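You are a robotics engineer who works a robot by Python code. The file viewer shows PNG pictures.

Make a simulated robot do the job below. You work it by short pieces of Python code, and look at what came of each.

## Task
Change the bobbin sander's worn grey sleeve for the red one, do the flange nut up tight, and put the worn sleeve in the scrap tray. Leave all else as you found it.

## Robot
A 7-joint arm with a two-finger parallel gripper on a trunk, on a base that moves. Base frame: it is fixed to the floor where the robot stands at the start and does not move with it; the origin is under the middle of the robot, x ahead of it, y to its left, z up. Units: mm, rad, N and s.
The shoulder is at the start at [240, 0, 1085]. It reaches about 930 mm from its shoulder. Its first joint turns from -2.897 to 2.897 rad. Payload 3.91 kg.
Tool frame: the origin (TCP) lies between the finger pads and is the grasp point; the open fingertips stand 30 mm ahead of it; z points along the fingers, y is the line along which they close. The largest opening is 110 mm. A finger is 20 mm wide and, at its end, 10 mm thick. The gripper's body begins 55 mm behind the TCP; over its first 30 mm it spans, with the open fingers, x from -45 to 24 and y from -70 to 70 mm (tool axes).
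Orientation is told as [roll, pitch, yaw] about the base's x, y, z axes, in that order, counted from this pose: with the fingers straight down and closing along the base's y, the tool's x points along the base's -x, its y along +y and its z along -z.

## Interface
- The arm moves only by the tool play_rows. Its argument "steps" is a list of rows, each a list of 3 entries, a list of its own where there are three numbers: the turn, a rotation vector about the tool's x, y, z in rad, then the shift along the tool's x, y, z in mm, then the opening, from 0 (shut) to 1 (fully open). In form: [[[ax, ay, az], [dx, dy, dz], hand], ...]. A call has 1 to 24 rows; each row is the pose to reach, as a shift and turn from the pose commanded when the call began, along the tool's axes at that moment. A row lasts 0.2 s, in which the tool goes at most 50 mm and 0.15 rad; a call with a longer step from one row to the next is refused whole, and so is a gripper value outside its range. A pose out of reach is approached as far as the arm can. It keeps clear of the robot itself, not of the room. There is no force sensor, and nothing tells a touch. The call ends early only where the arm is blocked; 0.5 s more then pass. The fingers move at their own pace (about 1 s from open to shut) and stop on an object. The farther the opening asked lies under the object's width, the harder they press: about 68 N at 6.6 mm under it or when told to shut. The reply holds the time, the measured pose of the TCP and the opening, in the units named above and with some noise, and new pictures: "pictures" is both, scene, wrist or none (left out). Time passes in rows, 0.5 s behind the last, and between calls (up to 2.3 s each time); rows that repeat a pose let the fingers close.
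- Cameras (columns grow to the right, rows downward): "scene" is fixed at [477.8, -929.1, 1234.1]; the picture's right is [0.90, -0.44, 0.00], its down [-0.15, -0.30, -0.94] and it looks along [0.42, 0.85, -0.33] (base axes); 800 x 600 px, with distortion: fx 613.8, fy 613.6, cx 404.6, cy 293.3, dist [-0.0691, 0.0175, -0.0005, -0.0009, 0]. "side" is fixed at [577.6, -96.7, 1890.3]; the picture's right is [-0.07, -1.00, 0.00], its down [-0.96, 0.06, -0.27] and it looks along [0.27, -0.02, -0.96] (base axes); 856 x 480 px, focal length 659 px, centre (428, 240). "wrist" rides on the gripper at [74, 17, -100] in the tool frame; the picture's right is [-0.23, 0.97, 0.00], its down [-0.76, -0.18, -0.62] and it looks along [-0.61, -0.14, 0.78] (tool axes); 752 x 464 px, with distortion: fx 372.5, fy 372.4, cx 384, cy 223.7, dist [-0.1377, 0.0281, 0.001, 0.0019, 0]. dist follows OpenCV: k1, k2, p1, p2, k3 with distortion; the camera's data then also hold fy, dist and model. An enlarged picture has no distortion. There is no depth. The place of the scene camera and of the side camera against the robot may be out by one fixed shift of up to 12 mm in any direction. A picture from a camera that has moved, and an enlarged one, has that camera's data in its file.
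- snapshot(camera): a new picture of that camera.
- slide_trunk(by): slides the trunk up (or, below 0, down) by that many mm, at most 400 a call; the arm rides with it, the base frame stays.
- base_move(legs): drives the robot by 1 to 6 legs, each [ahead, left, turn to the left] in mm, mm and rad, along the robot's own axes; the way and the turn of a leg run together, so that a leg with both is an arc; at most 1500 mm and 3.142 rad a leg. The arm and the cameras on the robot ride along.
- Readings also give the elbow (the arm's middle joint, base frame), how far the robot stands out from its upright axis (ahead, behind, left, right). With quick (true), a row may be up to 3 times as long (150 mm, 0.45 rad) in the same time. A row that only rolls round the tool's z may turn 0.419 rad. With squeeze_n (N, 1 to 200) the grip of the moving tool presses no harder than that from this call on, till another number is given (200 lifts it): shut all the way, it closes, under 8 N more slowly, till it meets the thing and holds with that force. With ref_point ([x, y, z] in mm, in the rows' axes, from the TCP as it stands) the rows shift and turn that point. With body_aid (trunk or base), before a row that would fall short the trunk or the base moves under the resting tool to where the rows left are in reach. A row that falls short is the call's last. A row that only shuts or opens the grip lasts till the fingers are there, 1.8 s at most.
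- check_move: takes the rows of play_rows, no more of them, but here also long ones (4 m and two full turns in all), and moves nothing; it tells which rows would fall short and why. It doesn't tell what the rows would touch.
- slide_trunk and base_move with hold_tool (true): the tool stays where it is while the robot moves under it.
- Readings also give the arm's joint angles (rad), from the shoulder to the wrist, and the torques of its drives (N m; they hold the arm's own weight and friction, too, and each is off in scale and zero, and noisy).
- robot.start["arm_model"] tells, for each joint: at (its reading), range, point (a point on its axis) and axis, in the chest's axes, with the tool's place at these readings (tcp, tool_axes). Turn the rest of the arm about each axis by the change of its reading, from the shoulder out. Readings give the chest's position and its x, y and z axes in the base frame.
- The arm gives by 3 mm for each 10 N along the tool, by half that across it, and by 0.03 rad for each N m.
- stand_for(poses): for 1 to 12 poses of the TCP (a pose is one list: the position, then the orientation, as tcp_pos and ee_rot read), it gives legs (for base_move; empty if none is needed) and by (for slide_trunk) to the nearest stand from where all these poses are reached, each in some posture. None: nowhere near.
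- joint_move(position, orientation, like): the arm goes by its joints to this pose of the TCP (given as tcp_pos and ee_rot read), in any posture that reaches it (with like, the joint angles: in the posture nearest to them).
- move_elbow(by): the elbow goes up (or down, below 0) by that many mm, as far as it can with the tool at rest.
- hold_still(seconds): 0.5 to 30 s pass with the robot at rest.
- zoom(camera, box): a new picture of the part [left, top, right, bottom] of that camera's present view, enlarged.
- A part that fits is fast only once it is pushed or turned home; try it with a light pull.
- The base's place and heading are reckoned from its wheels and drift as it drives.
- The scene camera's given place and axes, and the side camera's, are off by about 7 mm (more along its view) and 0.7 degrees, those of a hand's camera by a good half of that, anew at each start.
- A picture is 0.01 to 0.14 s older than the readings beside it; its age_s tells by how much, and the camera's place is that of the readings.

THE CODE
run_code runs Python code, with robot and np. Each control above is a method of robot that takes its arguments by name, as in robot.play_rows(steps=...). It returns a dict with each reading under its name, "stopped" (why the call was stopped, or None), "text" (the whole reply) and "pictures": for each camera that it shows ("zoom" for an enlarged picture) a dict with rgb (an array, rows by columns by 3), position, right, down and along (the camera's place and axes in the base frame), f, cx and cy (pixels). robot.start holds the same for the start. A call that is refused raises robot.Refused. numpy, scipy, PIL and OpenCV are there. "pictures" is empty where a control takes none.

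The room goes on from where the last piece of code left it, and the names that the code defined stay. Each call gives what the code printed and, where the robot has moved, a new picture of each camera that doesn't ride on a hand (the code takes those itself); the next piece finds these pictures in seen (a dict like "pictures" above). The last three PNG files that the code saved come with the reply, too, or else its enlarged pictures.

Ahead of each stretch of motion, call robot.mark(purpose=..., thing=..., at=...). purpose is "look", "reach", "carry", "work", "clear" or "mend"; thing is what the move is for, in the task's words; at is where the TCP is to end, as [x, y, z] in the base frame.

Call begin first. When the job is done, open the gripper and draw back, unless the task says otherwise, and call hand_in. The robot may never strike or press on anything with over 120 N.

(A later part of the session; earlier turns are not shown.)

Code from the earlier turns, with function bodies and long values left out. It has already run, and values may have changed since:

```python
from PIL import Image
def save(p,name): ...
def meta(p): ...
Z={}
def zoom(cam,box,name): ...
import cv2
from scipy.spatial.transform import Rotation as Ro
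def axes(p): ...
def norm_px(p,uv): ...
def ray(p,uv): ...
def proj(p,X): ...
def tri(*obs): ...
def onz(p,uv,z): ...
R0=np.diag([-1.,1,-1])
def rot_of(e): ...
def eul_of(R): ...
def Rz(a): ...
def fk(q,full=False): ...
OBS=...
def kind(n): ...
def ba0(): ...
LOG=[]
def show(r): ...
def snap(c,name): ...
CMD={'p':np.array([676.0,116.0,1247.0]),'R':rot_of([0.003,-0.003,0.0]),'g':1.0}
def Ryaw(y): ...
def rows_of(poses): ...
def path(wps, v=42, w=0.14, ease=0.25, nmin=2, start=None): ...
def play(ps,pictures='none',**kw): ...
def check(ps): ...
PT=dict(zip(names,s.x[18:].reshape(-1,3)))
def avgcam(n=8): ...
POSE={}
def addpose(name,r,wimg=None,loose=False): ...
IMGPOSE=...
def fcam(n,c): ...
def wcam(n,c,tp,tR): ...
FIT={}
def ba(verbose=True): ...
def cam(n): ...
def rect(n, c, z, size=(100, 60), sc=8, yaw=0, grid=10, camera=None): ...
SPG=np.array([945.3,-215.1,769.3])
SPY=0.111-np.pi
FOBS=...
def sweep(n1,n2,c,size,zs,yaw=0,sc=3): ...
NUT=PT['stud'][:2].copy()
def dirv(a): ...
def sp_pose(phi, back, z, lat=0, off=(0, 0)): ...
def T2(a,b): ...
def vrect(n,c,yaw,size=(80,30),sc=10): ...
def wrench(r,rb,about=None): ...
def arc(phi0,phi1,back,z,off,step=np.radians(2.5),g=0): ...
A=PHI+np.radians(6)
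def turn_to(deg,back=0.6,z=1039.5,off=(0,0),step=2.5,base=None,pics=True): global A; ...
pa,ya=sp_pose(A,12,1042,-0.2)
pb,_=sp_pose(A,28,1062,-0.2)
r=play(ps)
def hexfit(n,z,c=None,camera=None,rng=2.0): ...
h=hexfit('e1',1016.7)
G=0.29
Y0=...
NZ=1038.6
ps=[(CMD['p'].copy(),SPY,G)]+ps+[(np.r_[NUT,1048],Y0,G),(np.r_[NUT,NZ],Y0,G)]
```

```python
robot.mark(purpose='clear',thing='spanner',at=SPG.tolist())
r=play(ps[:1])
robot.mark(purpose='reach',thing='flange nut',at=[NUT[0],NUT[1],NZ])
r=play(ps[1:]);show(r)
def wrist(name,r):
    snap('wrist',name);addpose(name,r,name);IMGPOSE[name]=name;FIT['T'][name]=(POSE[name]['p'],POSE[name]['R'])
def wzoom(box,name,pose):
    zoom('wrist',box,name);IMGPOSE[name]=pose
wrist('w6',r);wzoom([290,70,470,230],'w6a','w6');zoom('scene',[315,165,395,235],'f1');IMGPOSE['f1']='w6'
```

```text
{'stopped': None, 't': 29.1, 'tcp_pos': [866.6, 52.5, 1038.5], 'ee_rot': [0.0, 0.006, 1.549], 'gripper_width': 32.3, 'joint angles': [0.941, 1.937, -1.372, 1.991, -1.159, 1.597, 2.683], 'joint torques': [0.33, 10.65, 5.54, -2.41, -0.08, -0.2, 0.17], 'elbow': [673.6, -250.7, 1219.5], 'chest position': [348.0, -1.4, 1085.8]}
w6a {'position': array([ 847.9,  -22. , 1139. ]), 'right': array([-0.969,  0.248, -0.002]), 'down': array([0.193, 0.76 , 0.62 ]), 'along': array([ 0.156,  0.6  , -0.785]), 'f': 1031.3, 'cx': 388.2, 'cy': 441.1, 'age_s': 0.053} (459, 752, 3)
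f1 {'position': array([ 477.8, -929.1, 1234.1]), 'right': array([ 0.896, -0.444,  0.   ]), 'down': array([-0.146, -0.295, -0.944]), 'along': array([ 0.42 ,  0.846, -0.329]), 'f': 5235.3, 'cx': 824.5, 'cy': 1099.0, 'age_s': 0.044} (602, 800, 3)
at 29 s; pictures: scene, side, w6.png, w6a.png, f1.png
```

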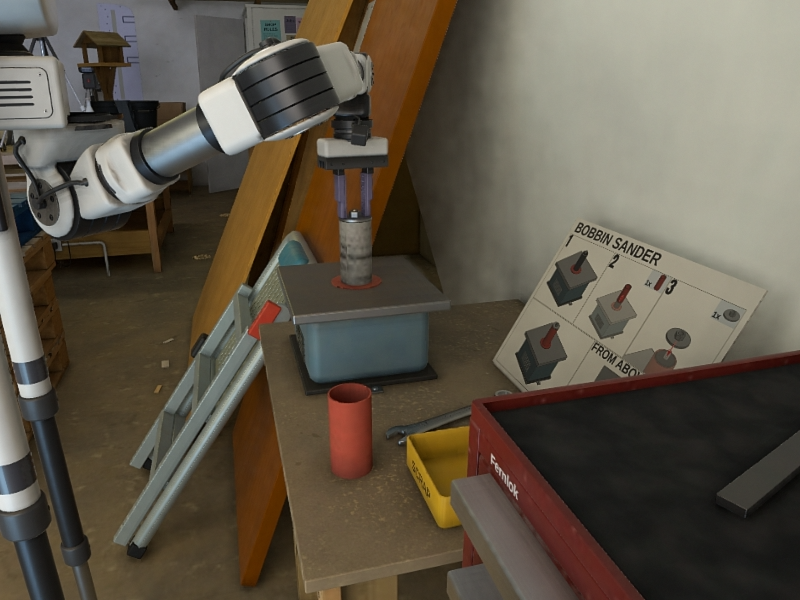

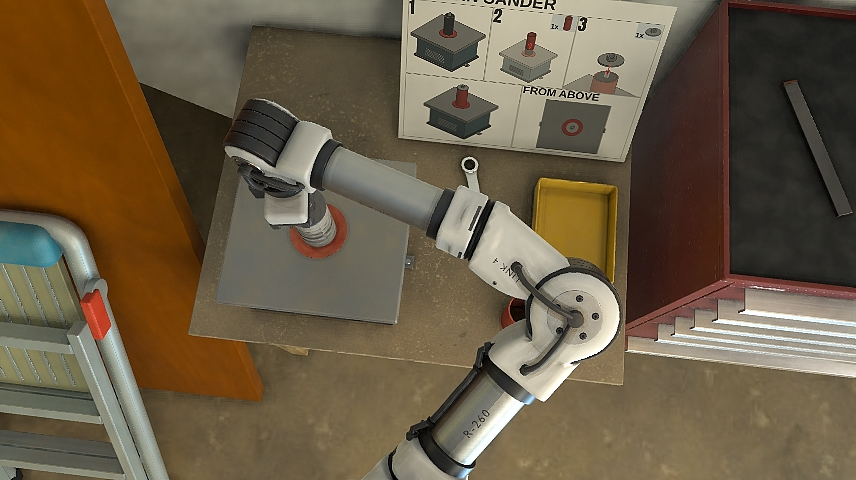

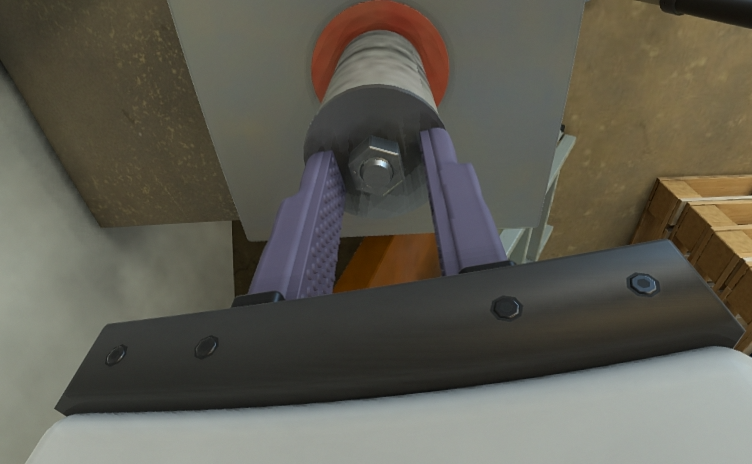

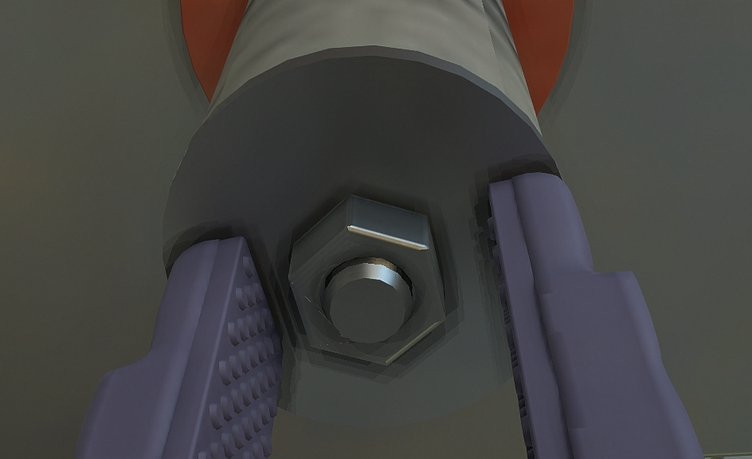

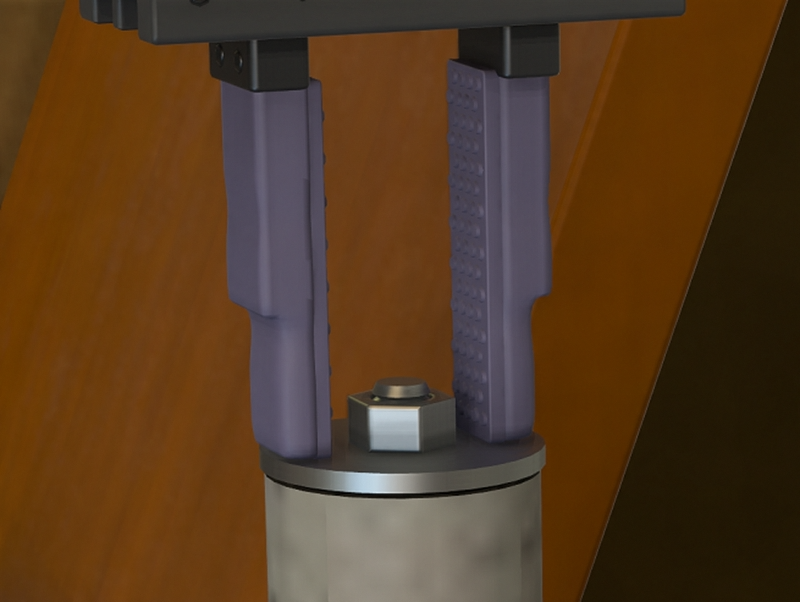

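```python
OBS['stud'].append(('w6a',(366,309)));OBS['flange'].append(('w6a',(362,258))) if False else None
FOBS+=[('w6a',(244,237),1,-1),('w6a',(489,183),1,1),('f1',(331,457),1,1),('f1',(491,443),1,-1)]
OBS['tBL'].append(('w6',(249,241)))
ba()
def tcam(n):
    # wrist camera in an upright tool frame: X along tool -x... (frame = base axes at yaw 0), origin TCP
    return wcam(n,FIT['cal']['wrist'],np.zeros(3),R0)
tp,tR=FIT['T']['w6'];print(tp,eul_of(tR),tR.T@(PT['stud']-tp))
for zt in(-21,-22,-23):print(zt,hexfit('w6a',zt,(0,0),tcam('w6a'),4))
Image.fromarray(rect('w6a',(0,0),-22,(50,50),12,0,5,tcam('w6a'))).save('r1.png')
for r_ in LOG[1:]:
    print(np.array(r_['tcp_pos'])-r_['cmd'][0],np.round(r_['ee_rot'][:2],3),round((r_['ee_rot'][2]-r_['cmd'][1]+np.pi)%(2*np.pi)-np.pi,3),r_['cmd'][0],round(r_['cmd'][1],2))
```

```text
cost 56.34468958073289 {'side': array([ 2.307,  8.907,  6.622,  0.007, -0.003,  0.   ]), 'scene': array([-4.722,  2.485,  3.966, -0.002, -0.005,  0.002]), 'wrist': array([ 1.519,  2.454,  2.411, -0.001, -0.003,  0.006])} [-0.355  1.01  -0.045]
[[-0.184 -1.506  0.759  0.    -0.001 -0.004]
 [ 0.216 -0.003 -0.039  0.     0.001 -0.001]
 [-0.501 -0.147  1.076  0.     0.     0.003]
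 [ 0.586 -1.059  0.429  0.001 -0.001  0.   ]
 [ 0.381 -0.817  0.543  0.001 -0.     0.   ]
 [ 0.239 -0.444 -0.167  0.001  0.     0.001]]
[('redring', 'w1a', array([0.5, 4.8])), ('baseBR', 'c1', array([2.5, 4.8])), ('F', 'c2', array([-1.8, -4.3]))]
stud [ 868.116   50.145 1021.095]
flange [ 868.014   50.152 1007.305]
redring [868.018  50.186 889.623]
tFR [717.273 -63.112 888.095]
tBR [ 969.26  -109.431  888.408]
tFL [766.866 208.591 888.019]
tBL [1020.383  162.844  887.941]
redtop [ 726.91  -266.926  851.853]
ring [1016.462 -207.599  752.934]
tipL [ 798.421 -229.429  747.5  ]
tipR [ 806.963 -249.226  746.673]
jawL [ 817.926 -222.121  747.43 ]
bFL [741.793 300.259 739.435]
bFR [ 606.941 -435.808  739.478]
bolt [842.812 -84.706 746.524]
trayFL [ 797.956 -294.922  784.228]
trayFR [ 773.191 -428.052  785.236]
baseBR [957.942 -92.469 745.619]
[ 866.839   52.056 1038.333] [0.    0.005 1.55 ] [ 1.793 -1.316 17.248]
-21 [38.733  1.    -1.    -1.6  ]
-22 [39.922  0.    -0.4   -1.8  ]
-23 [39.196  0.    -0.6   -1.4  ]
[-0.233 -0.501 -0.2  ] [-0.003 -0.005] -0.002 [ 943.333 -217.299  873.9  ] -2.97
[-1.  -1.9 -0.1] [-0.003 -0.003] -0.004 [ 945. -218.  860.] -3.0
[-1.8  1.2  0.4] [ 0.001 -0.001] -0.002 [ 945.3 -215.1  769.3] -3.03
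[-1.6  1.4  0.5] [0.003 0.001] -0.002 [ 945.3 -215.1  769.3] -3.03
[0.178 1.48  0.2  ] [0.007 0.002] 0.002 [1019.022   -8.48  1042.   ] -3.59
[-1.31   1.065 -0.1  ] [0.005 0.   ] -0.0 [1003.71    -6.065 1039.4  ] -3.59
[-0.737  0.786 -0.6  ] [0.006 0.   ] -0.001 [ 988.037   -3.386 1039.5  ] -3.59
[-1.778 -0.591 -0.8  ] [0.006 0.002] -0.013 [ 992.978    9.391 1039.5  ] -3.49
[-0.918 -0.967 -0.7  ] [ 0.006 -0.002] -0.019 [ 995.518   18.167 1039.5  ] -3.42
[-0.403  1.291 -0.6  ] [0.003 0.002] 0.007 [ 994.503   85.909 1039.5  ] -2.89
[-0.4  0.3  1.3] [ 0.004 -0.001] -0.001 [ 945.3 -215.1  769.4] -3.03
[0.  0.1 1.3] [ 0.005 -0.001] -0.001 [ 945.3 -215.1  769.4] -3.03
[-2.001  2.356 -0.1  ] [0.    0.006] -0.004 [ 868.601   50.144 1038.6  ] -4.73
at 29 s; pictures: r1.png
```

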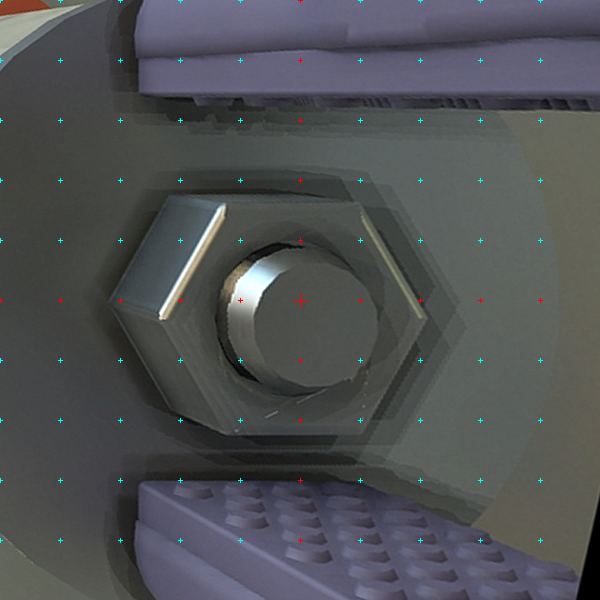

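```python
CMD['p']=np.array([866.8,52.1,1038.4]);CMD['R']=Ro.from_rotvec([-0.0035,0,-0.002]).as_matrix()@CMD['R']
AX=np.array([868.2,50.4]);NZ=1038.4
robot.mark(purpose='reach',thing='flange nut',at=[AX[0],AX[1],NZ])
r=play([(np.r_[AX,NZ],Y0,G),(np.r_[AX,NZ],Y0,0)]);show(r)
def spin(y0,y1,z0,z1,g,stepmax=.41):
    n=int(np.ceil(abs(y1-y0)/stepmax));s=np.linspace(0,1,n+1)[1:]
    return [(np.r_[AX,z0+(z1-z0)*t],y0+(y1-y0)*t,g) for t in s]
ps=spin(Y0,Y0+np.radians(300),NZ,NZ+1.5,0)
robot.mark(purpose='work',thing='flange nut',at=[AX[0],AX[1],NZ+1.5])
try:
    r=play(ps);show(r)
except robot.Refused as e: print('refused',e)
wrist('w7',r);wzoom([290,70,470,230],'w7a','w7');zoom('scene',[315,165,395,235],'f2')
```

```text
{'stopped': None, 't': 30.0, 'tcp_pos': [869.1, 51.0, 1037.5], 'ee_rot': [0.001, 0.001, 1.556], 'gripper_width': 18.3, 'joint angles': [0.944, 1.932, -1.37, 1.988, -1.159, 1.599, 2.669], 'joint torques': [1.5, 11.11, 5.68, -2.74, -0.8, -0.01, 0.25], 'elbow': [675.9, -251.8, 1218.9], 'chest position': [348.0, -1.2, 1085.7]}
{'stopped': None, 't': 33.1, 'tcp_pos': [868.2, 51.3, 1039.8], 'ee_rot': [0.0, 0.0, 0.512], 'gripper_width': 18.2, 'joint angles': [0.901, 1.768, -1.271, 1.986, -1.262, 1.759, -2.508], 'joint torques': [0.82, 11.76, 6.37, -2.67, -0.85, -0.14, 0.13], 'elbow': [689.6, -254.6, 1169.0], 'chest position': [348.4, -1.5, 1086.1]}
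w7a {'position': array([ 794.7,   28.1, 1140.2]), 'right': array([-0.28 ,  0.96 , -0.001]), 'down': array([0.751, 0.22 , 0.622]), 'along': array([ 0.597,  0.174, -0.783]), 'f': 1031.3, 'cx': 388.2, 'cy': 441.1, 'age_s': 0.036} (459, 752, 3)
f2 {'position': array([ 477.8, -929.1, 1234.1]), 'right': array([ 0.896, -0.444,  0.   ]), 'down': array([-0.146, -0.295, -0.944]), 'along': array([ 0.42 ,  0.846, -0.329]), 'f': 5235.3, 'cx': 824.5, 'cy': 1099.0, 'age_s': 0.027} (602, 800, 3)
at 33 s; pictures: scene, side, w7.png, w7a.png, f2.png
```

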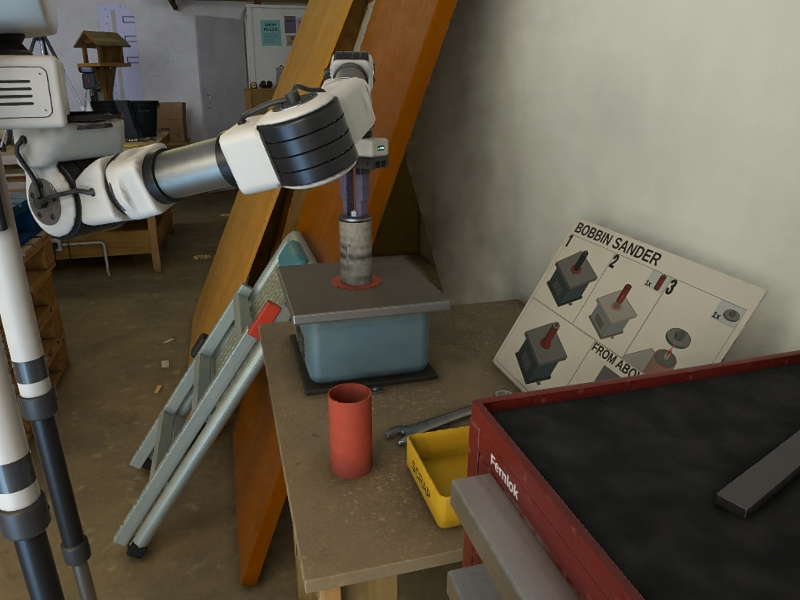

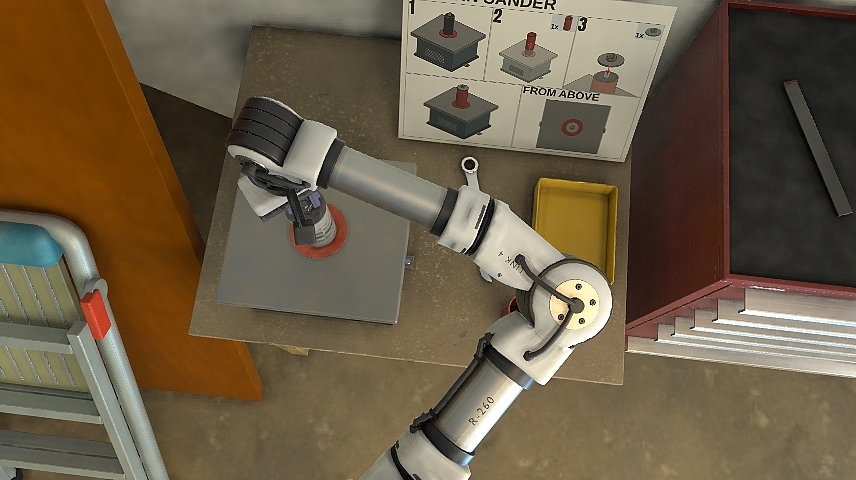

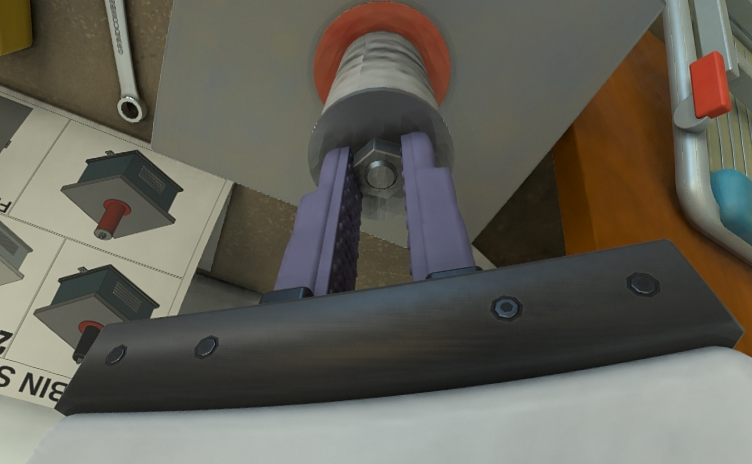

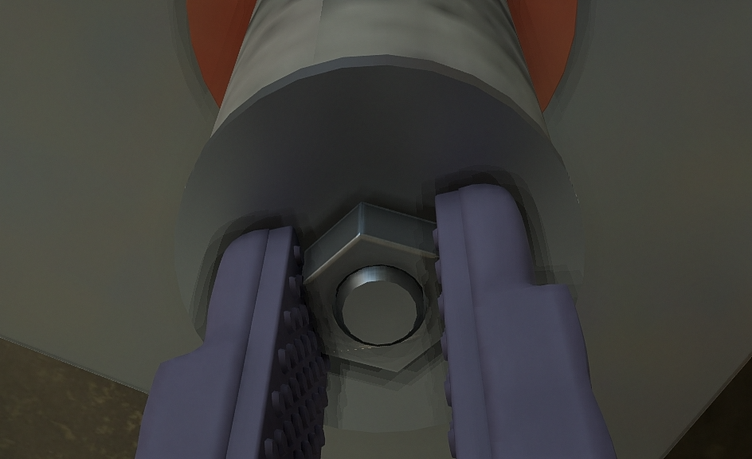

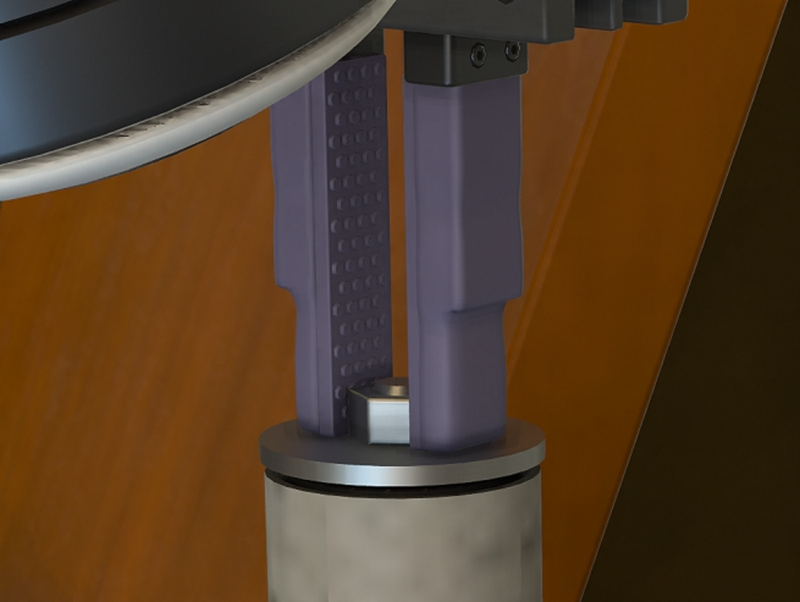

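```python
def flange_rise(n):
    a=Z['f1']['rgb'][466:493,375:425].astype(np.float32).mean(2).mean(1)
    b=Z[n]['rgb'][:,375:425].astype(np.float32).mean(2).mean(1)
    # lower edge of the bright rim: strongest bright-to-dark step
    g=np.diff(cv2.GaussianBlur(b[:,None],(0,0),1.0)[:,0]);lo=380;i=lo+g[lo:500].argmin()
    d=(g[i-1]-g[i+1])/(2*(g[i-1]-2*g[i]+g[i+1]));y=i+d+.5
    o,dv=ray(cam(n),(400,y));t=(np.linalg.norm(NUT-o[:2])-28.5)/np.linalg.norm(dv[:2]);return (o+t*dv)[2]
F0=flange_rise('f1');print(F0,flange_rise('f2')-F0)
Y1=Y0+np.radians(300);STROKE=np.radians(300)
rise=flange_rise('f2')-F0;nst=1
def unscrew(dz,pull=2.0):
    global rise,nst
    z=NZ+rise
    robot.mark(purpose='work',thing='flange nut',at=[AX[0],AX[1],z+dz+pull])
    r=play([(CMD['p'].copy(),Y1,G)]+spin(Y1,Y0,CMD['p'][2],z,G)+[(np.r_[AX,z],Y0,0)])
    print('regrip',r['gripper_width'],r['joint angles'],r['tcp_pos'])
    r=play(spin(Y0,Y1,z,z+dz+pull,0));show(r);nst+=1
    Z['f2']=robot.zoom(camera='scene',box=[315,165,395,235])['pictures']['zoom'];save(Z['f2'],'f2.png')
    new=flange_rise('f2')-F0;print('stroke',nst,'rise',new,'step',new-rise);rise=new
    return r
r=unscrew(1.55);wrist('w7',r);wzoom([290,70,470,230],'w7a','w7')
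```

```text
1004.0916310390987 1.4502899091484096
regrip 19.9 [0.949, 1.96, -1.381, 1.984, -1.14, 1.581, 2.663] [868.3, 50.9, 1039.5]
{'stopped': None, 't': 40.3, 'tcp_pos': [868.5, 50.2, 1040.7], 'ee_rot': [-0.001, 0.003, 0.511], 'gripper_width': 18.2, 'joint angles': [0.901, 1.784, -1.267, 1.979, -1.248, 1.756, -2.513], 'joint torques': [1.1, 13.55, 8.72, -3.77, -1.08, -0.06, 0.12], 'elbow': [691.9, -254.2, 1167.3], 'chest position': [348.5, -0.3, 1082.9]}
stroke 2 rise 2.6235416954918946 step 1.173251786343485
w7a {'position': array([ 795.6,   28.3, 1141.9]), 'right': array([-0.279,  0.96 ,  0.002]), 'down': array([0.753, 0.217, 0.621]), 'along': array([ 0.596,  0.175, -0.784]), 'f': 1031.3, 'cx': 388.2, 'cy': 441.1, 'age_s': 0.035} (459, 752, 3)
at 40 s; pictures: scene, side, f2.png, w7.png, w7a.png
```

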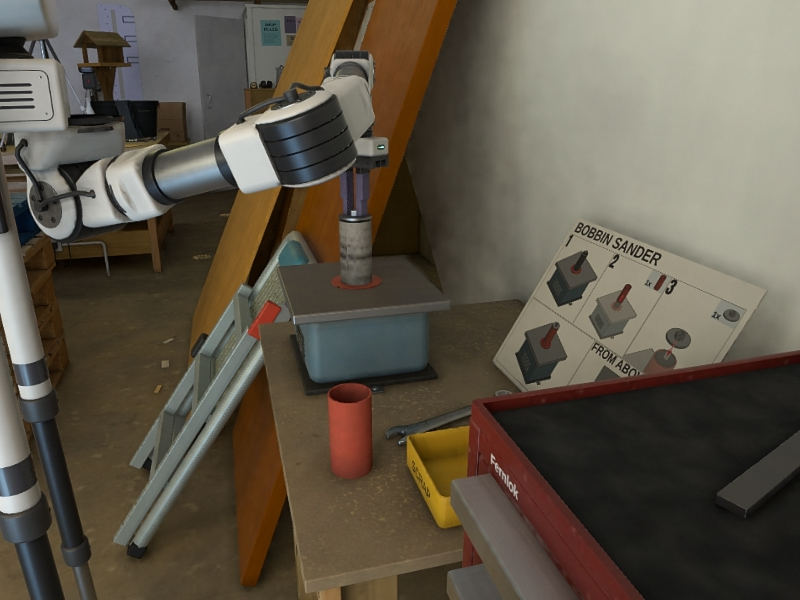

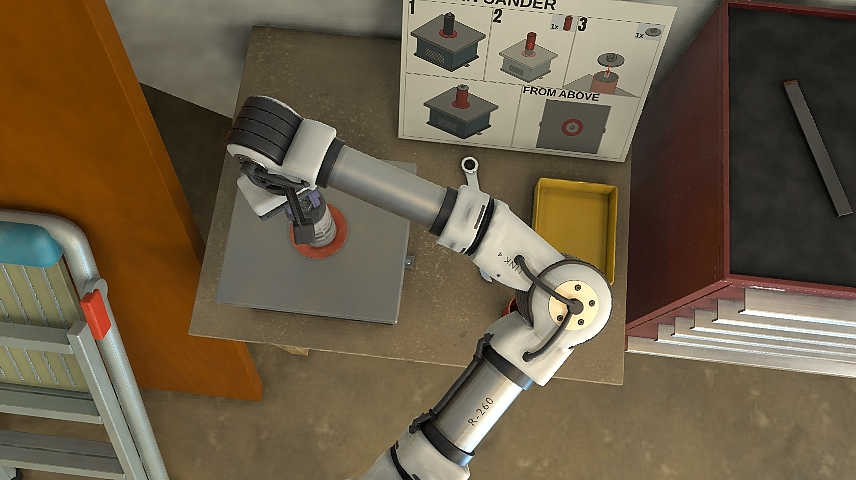

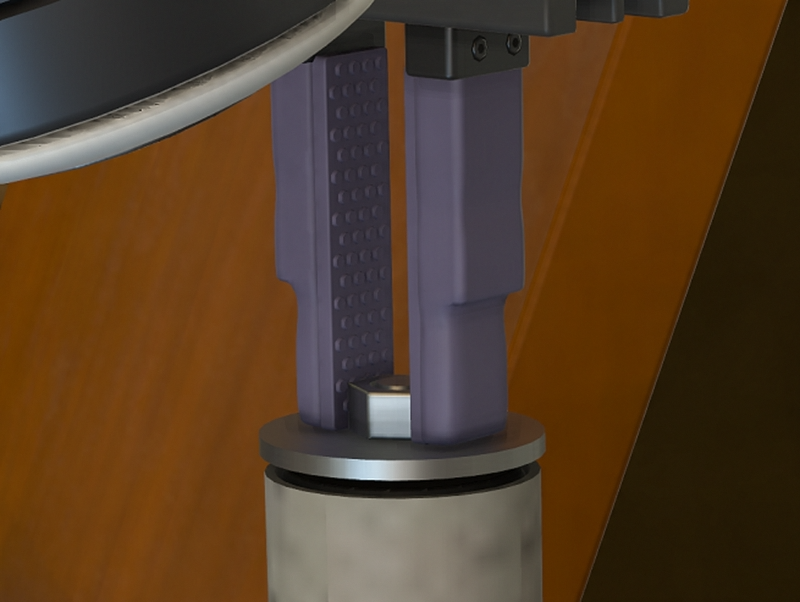

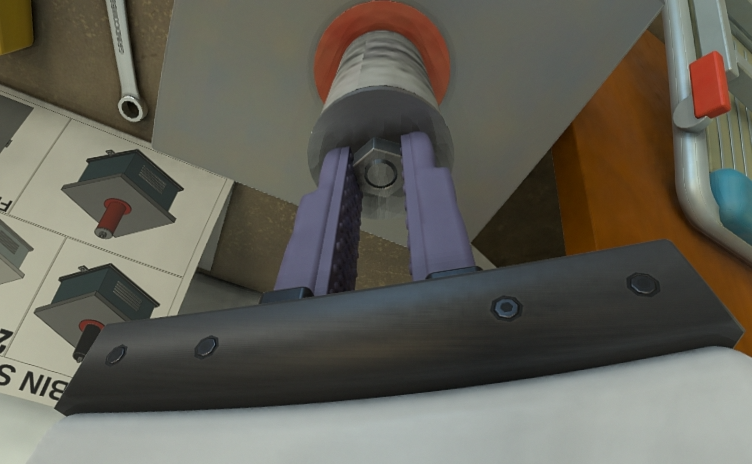

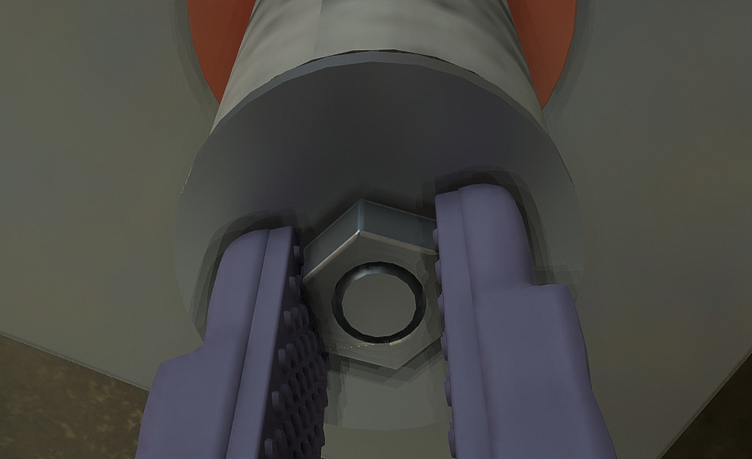

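```python
def unscrew(dz=1.46,pull=2.0):
    global rise,nst
    z=NZ+rise
    robot.mark(purpose='work',thing='flange nut',at=[AX[0],AX[1],z+dz+pull])
    r=play([(CMD['p'].copy(),Y1,G)]);print('open',r['gripper_width'],r['t'])
    r=play(spin(Y1,Y0,CMD['p'][2],z,G)+[(np.r_[AX,z],Y0,0)])
    print('regrip',r['gripper_width'],r['t'],r['joint angles'],r['tcp_pos'])
    Z['f3']=robot.zoom(camera='scene',box=[315,165,395,235])['pictures']['zoom'];mid=flange_rise('f3')-F0
    r=play(spin(Y0,Y1,z,z+dz+pull,0));show(r);nst+=1
    Z['f2']=robot.zoom(camera='scene',box=[315,165,395,235])['pictures']['zoom'];save(Z['f2'],'f2.png')
    new=flange_rise('f2')-F0;print('stroke',nst,'at regrip',mid,'rise',new,'step',new-rise);rise=new
    return r
r=unscrew();wrist('w7',r);wzoom([290,70,470,230],'w7a','w7')
```

```text
open 32.3 41.0
regrip 21.1 44.7 [0.951, 1.972, -1.386, 1.983, -1.129, 1.573, 2.658] [868.5, 51.7, 1039.5]
{'stopped': None, 't': 47.7, 'tcp_pos': [867.4, 50.7, 1042.5], 'ee_rot': [-0.001, 0.003, 0.507], 'gripper_width': 21.1, 'joint angles': [0.904, 1.791, -1.271, 1.981, -1.243, 1.751, -2.512], 'joint torques': [0.84, 13.47, 8.44, -3.46, -0.87, 0.02, 0.17], 'elbow': [693.3, -252.5, 1172.3], 'chest position': [348.2, -1.6, 1084.4]}
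stroke 3 at regrip 2.444608525968306 rise 3.909074951065463 step 1.2855332555735686
w7a {'position': array([ 795.1,   28.5, 1144.3]), 'right': array([-0.276,  0.961,  0.   ]), 'down': array([0.754, 0.216, 0.62 ]), 'along': array([ 0.596,  0.171, -0.784]), 'f': 1031.3, 'cx': 388.2, 'cy': 441.1, 'age_s': 0.05} (459, 752, 3)
at 48 s; pictures: scene, side, f2.png, w7.png, w7a.png
```

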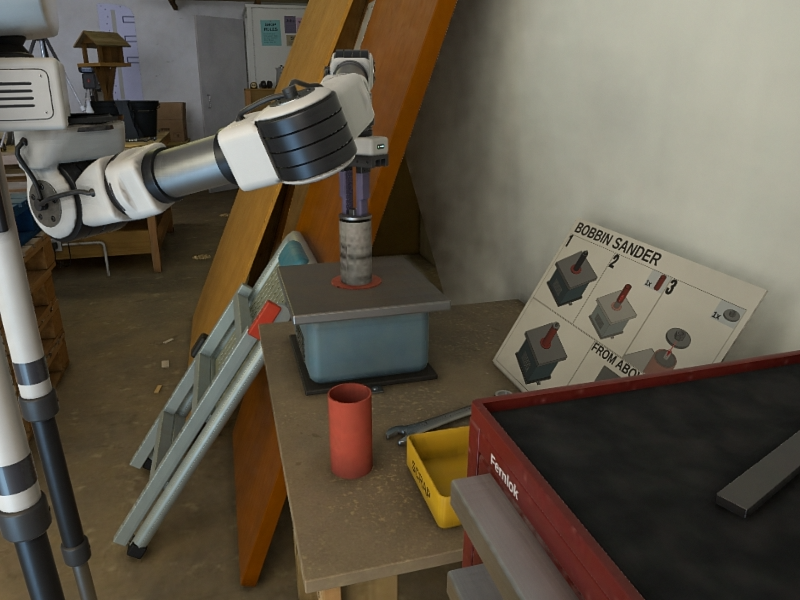

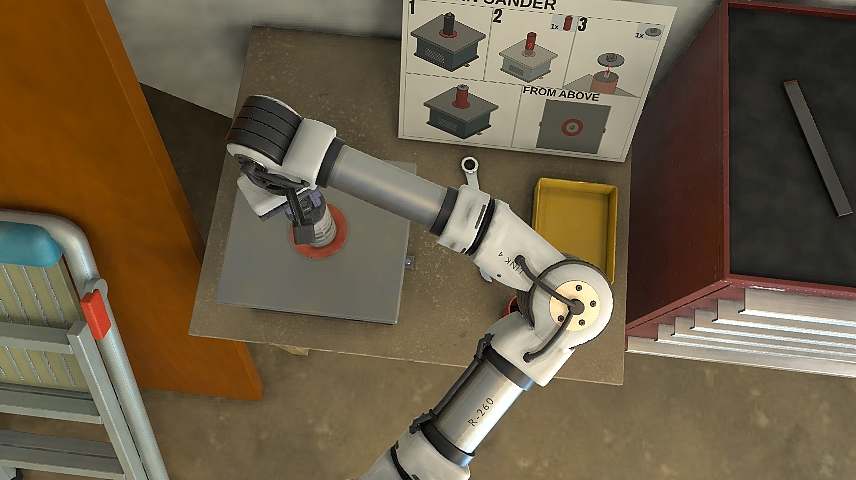

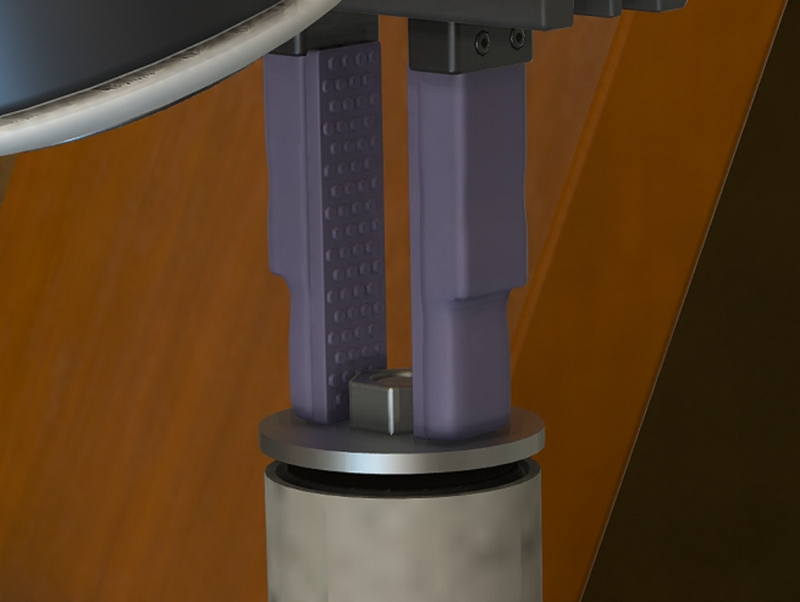

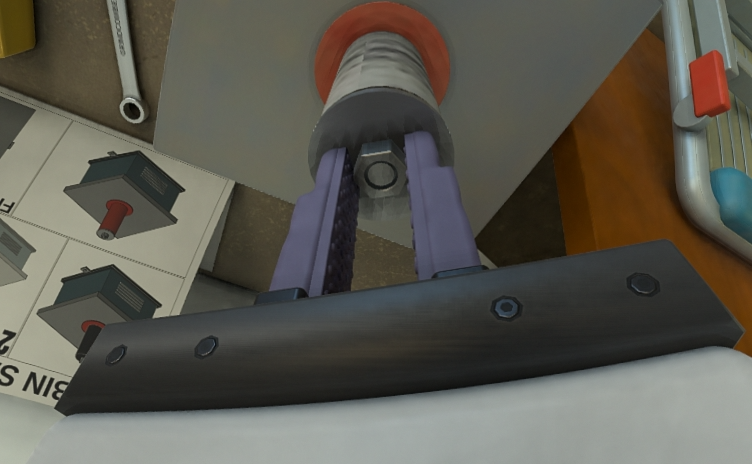

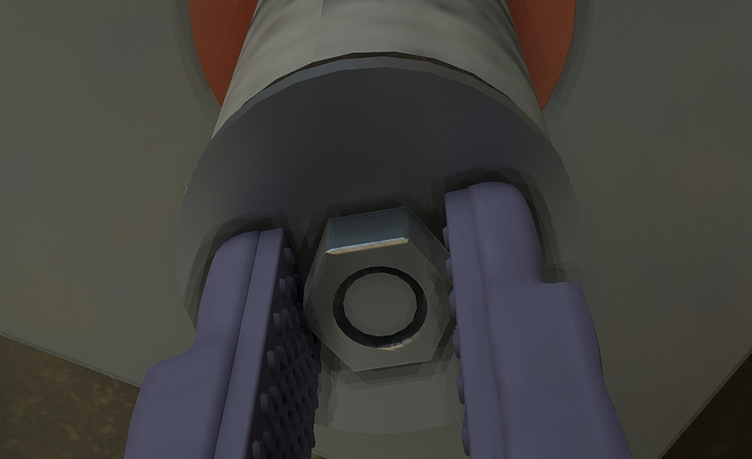

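```python
def wrist_hex(r,zt=-22):
    Z['wh']=robot.zoom(camera='wrist',box=[290,70,470,230])['pictures']['zoom'];IMGPOSE['wh']='w7'
    return hexfit('wh',zt,(0,0),tcam('wh'),2.4)
h=wrist_hex(r);print(h)
def unscrew(yend=0.80,pull=2.0,ph=0.0):
    global rise,nst
    z=NZ+rise;y1=CMD['yaw'];y0=y1+ph
    while y0-np.pi/3>-4.98: y0-=np.pi/3
    dz=1.75*(yend-y0)/2/np.pi
    robot.mark(purpose='work',thing='flange nut',at=[AX[0],AX[1],z+dz+pull])
    r=play([(CMD['p'].copy(),y1,G)])
    r=play(spin(y1,y0,CMD['p'][2],z,G))
    r=play([(np.r_[AX,z],y0,0)])
    print('regrip',r['gripper_width'],r['t'],r['joint angles'],r['tcp_pos'])
    r=play(spin(y0,yend,z,z+dz+pull,0));show(r);nst+=1
    Z['f2']=robot.zoom(camera='scene',box=[315,165,395,235])['pictures']['zoom'];save(Z['f2'],'f2.png')
    new=flange_rise('f2')-F0;print('stroke',nst,'rise',new,'step',new-rise,'expected',dz);free=new-rise>dz+.7;rise=new
    return r,free
r,free=unscrew(ph=np.radians(h[1]));print(free);wrist('w7',r);wzoom([290,70,470,230],'w7a','w7')
```

```text
[36.239 27.     1.4   -0.4  ]
regrip 20.7 52.1 [0.939, 1.916, -1.354, 1.984, -1.169, 1.621, 2.211] [868.2, 50.0, 1042.0]
{'stopped': None, 't': 55.1, 'tcp_pos': [868.0, 51.0, 1044.0], 'ee_rot': [0.001, 0.004, 0.802], 'gripper_width': 20.7, 'joint angles': [0.895, 1.766, -1.253, 1.979, -1.258, 1.78, -2.798], 'joint torques': [0.54, 13.11, 7.75, -3.08, -0.83, -0.18, 0.13], 'elbow': [693.4, -254.5, 1164.1], 'chest position': [349.0, -1.1, 1083.4]}
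stroke 4 rise 5.164959991803016 step 1.255885040737553 expected 1.408928031439764
False
w7a {'position': array([ 804.1,    8.7, 1144.6]), 'right': array([-0.542,  0.84 ,  0.001]), 'down': array([0.659, 0.425, 0.621]), 'along': array([ 0.521,  0.337, -0.784]), 'f': 1031.3, 'cx': 388.2, 'cy': 441.1, 'age_s': 0.049} (459, 752, 3)
at 55 s; pictures: scene, side, f2.png, w7.png, w7a.png
```

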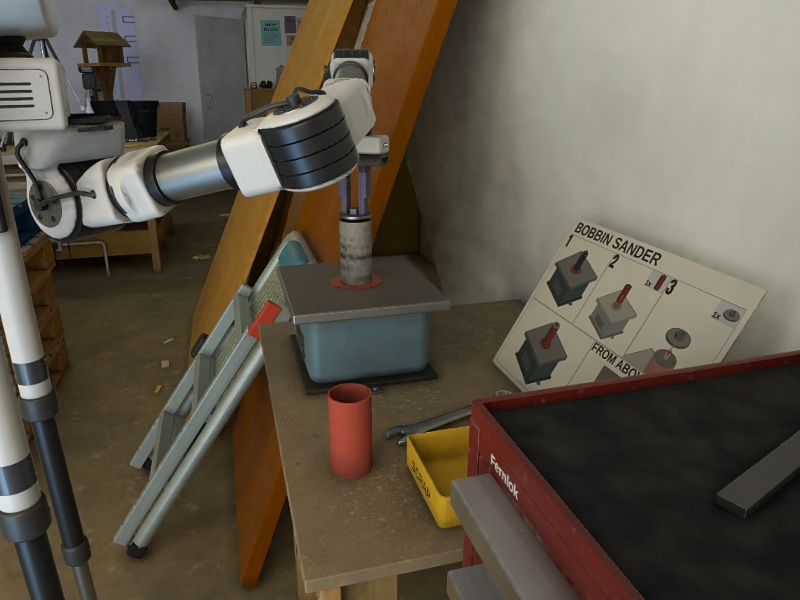

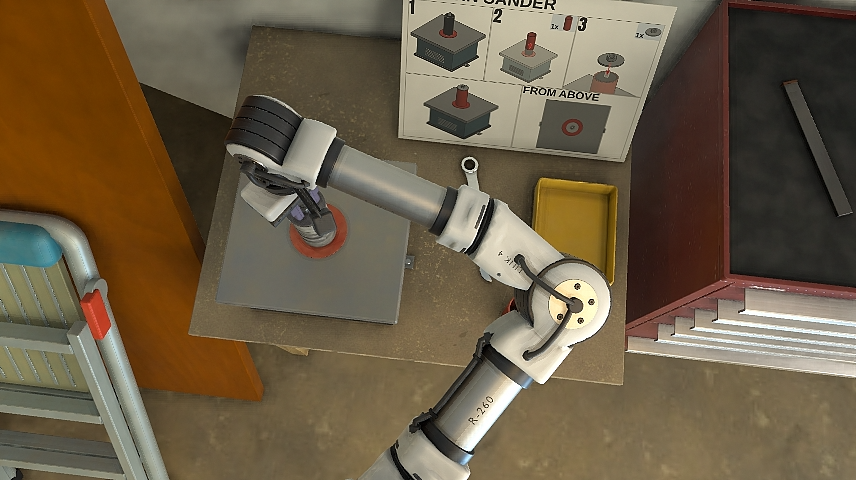

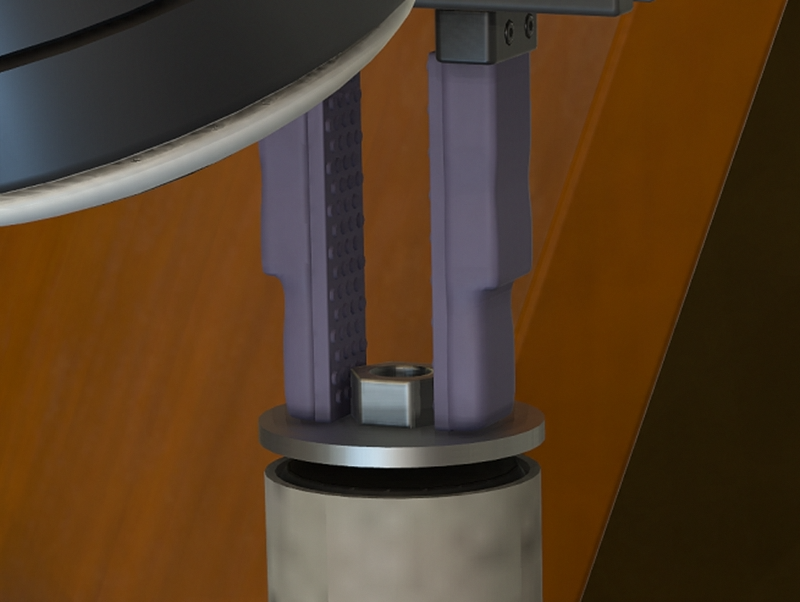

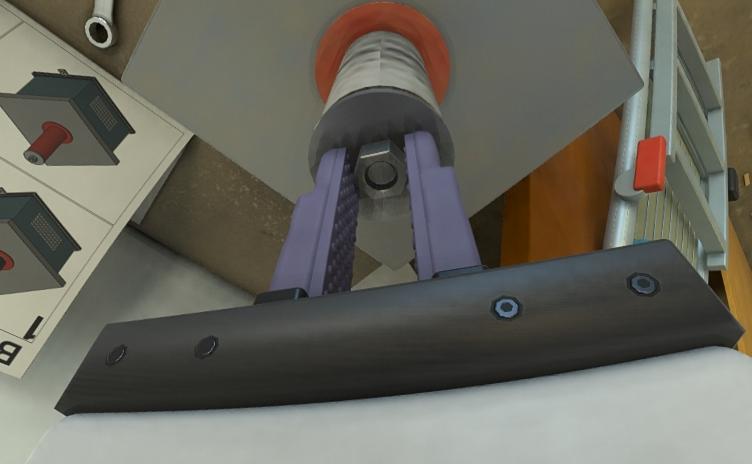

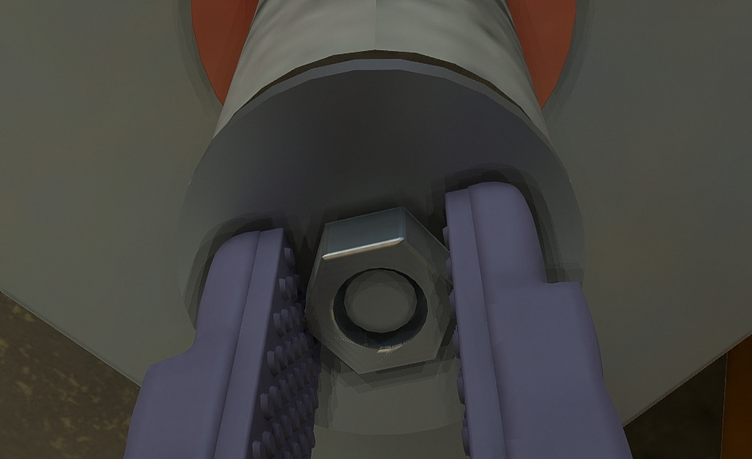

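```python
NZ=1040.3
h=wrist_hex(r);print(h)
r,free=unscrew(ph=np.radians(h[1]));print(free);wrist('w7',r);wzoom([290,70,470,230],'w7a','w7')
```

```text
[35.881 32.     1.8   -0.4  ]
regrip 18.1 59.9 [0.953, 1.969, -1.377, 1.981, -1.131, 1.581, 2.852] [868.8, 50.9, 1043.8]
{'stopped': None, 't': 63.2, 'tcp_pos': [867.8, 50.5, 1045.2], 'ee_rot': [0.0, 0.001, 0.805], 'gripper_width': 18.1, 'joint angles': [0.897, 1.772, -1.248, 1.977, -1.251, 1.78, -2.801], 'joint torques': [0.9, 13.5, 8.86, -3.37, -0.9, -0.13, 0.15], 'elbow': [691.8, -253.2, 1166.1], 'chest position': [348.5, -1.9, 1083.6]}
stroke 5 rise 6.78303888831033 step 1.6180788965073134 expected 1.5944444444444443
False
w7a {'position': array([ 803.2,    7.8, 1145.9]), 'right': array([-0.545,  0.839,  0.001]), 'down': array([0.657, 0.426, 0.622]), 'along': array([ 0.522,  0.34 , -0.783]), 'f': 1031.3, 'cx': 388.2, 'cy': 441.1, 'age_s': 0.032} (459, 752, 3)
at 63 s; pictures: scene, side, f2.png, w7.png, w7a.png
```

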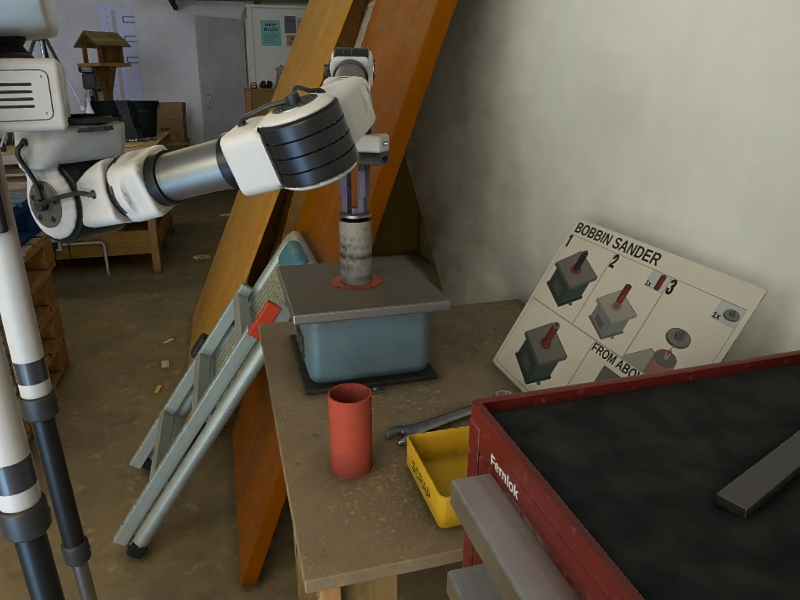

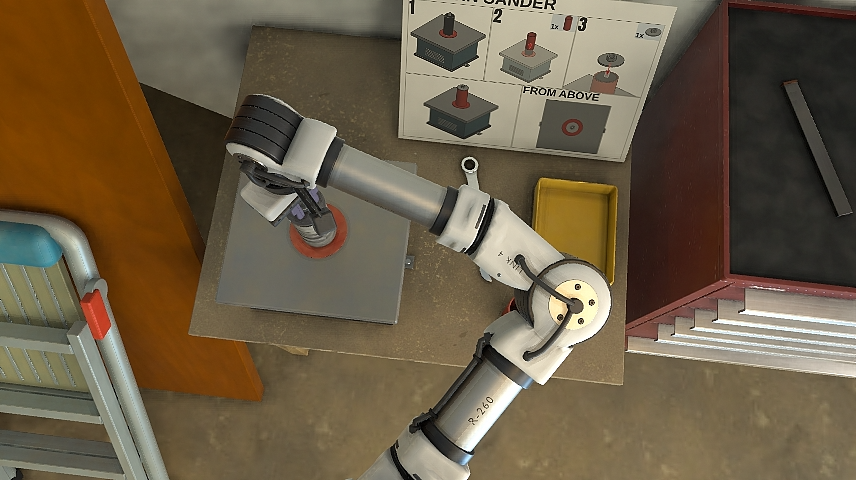

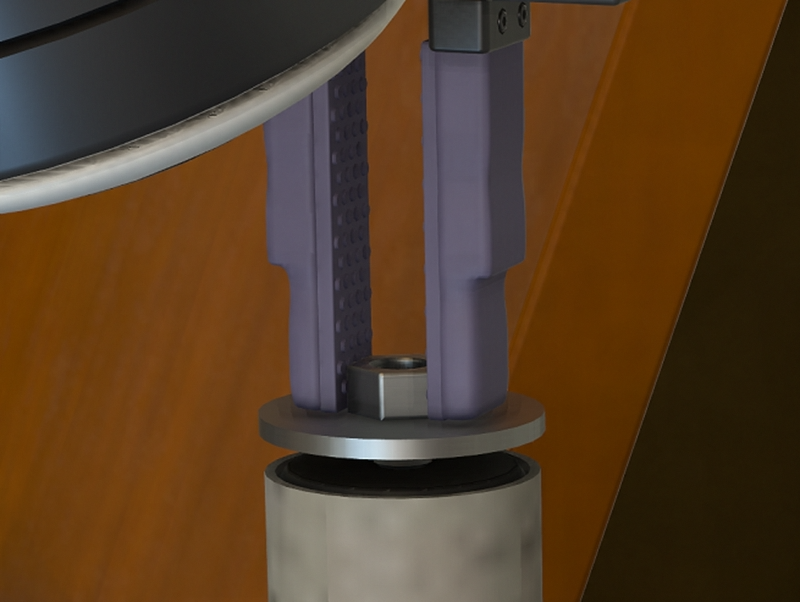

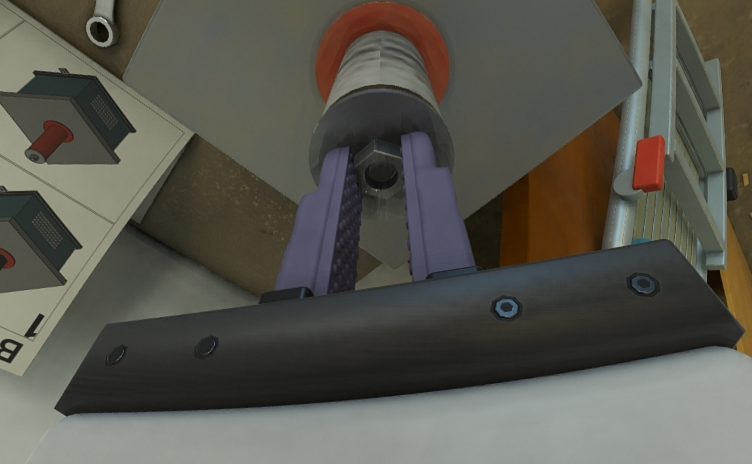

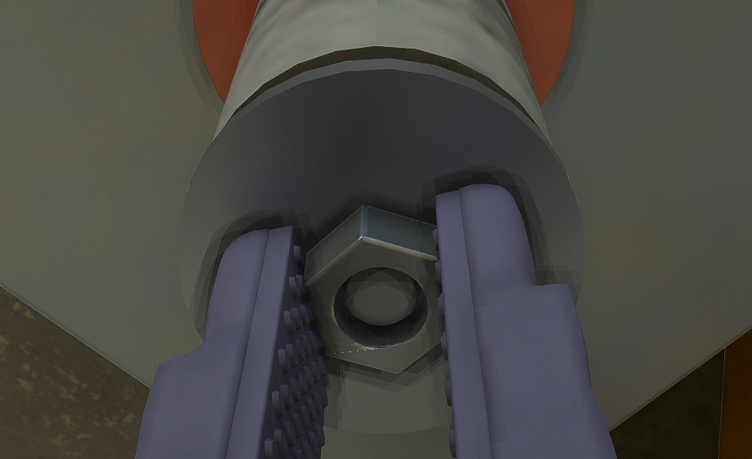

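```python
for i in range(3):
    h=wrist_hex(r);ph=(h[1]+30)%60-30;print('hex',h)
    r,free=unscrew(ph=np.radians(ph),pull=1.2)
    if free or r['stopped'] or r['gripper_width']>19 : break
print(free);wrist('w7',r);wzoom([290,70,470,230],'w7a','w7')
```

```text
hex [35.94  0.    1.2  -0.8 ]
regrip 18.3 67.8 [0.942, 1.923, -1.34, 1.979, -1.159, 1.627, 2.388] [868.0, 49.2, 1046.6]
{'stopped': None, 't': 70.8, 'tcp_pos': [869.5, 50.3, 1048.7], 'ee_rot': [0.005, 0.002, 0.806], 'gripper_width': 18.2, 'joint angles': [0.899, 1.782, -1.257, 1.972, -1.243, 1.768, -2.808], 'joint torques': [1.01, 12.92, 7.22, -2.61, -0.84, -0.09, 0.26], 'elbow': [690.5, -256.1, 1174.4], 'chest position': [348.5, -2.5, 1086.1]}
stroke 6 rise 9.407198201269921 step 2.6241593129595913 expected 1.458333333333333
True
w7a {'position': array([ 805.1,    8.3, 1149.5]), 'right': array([-0.544,  0.839,  0.003]), 'down': array([0.659, 0.425, 0.62 ]), 'along': array([ 0.519,  0.34 , -0.784]), 'f': 1031.3, 'cx': 388.2, 'cy': 441.1, 'age_s': 0.047} (459, 752, 3)
at 71 s; pictures: scene, side, f2.png, w7.png, w7a.png
```

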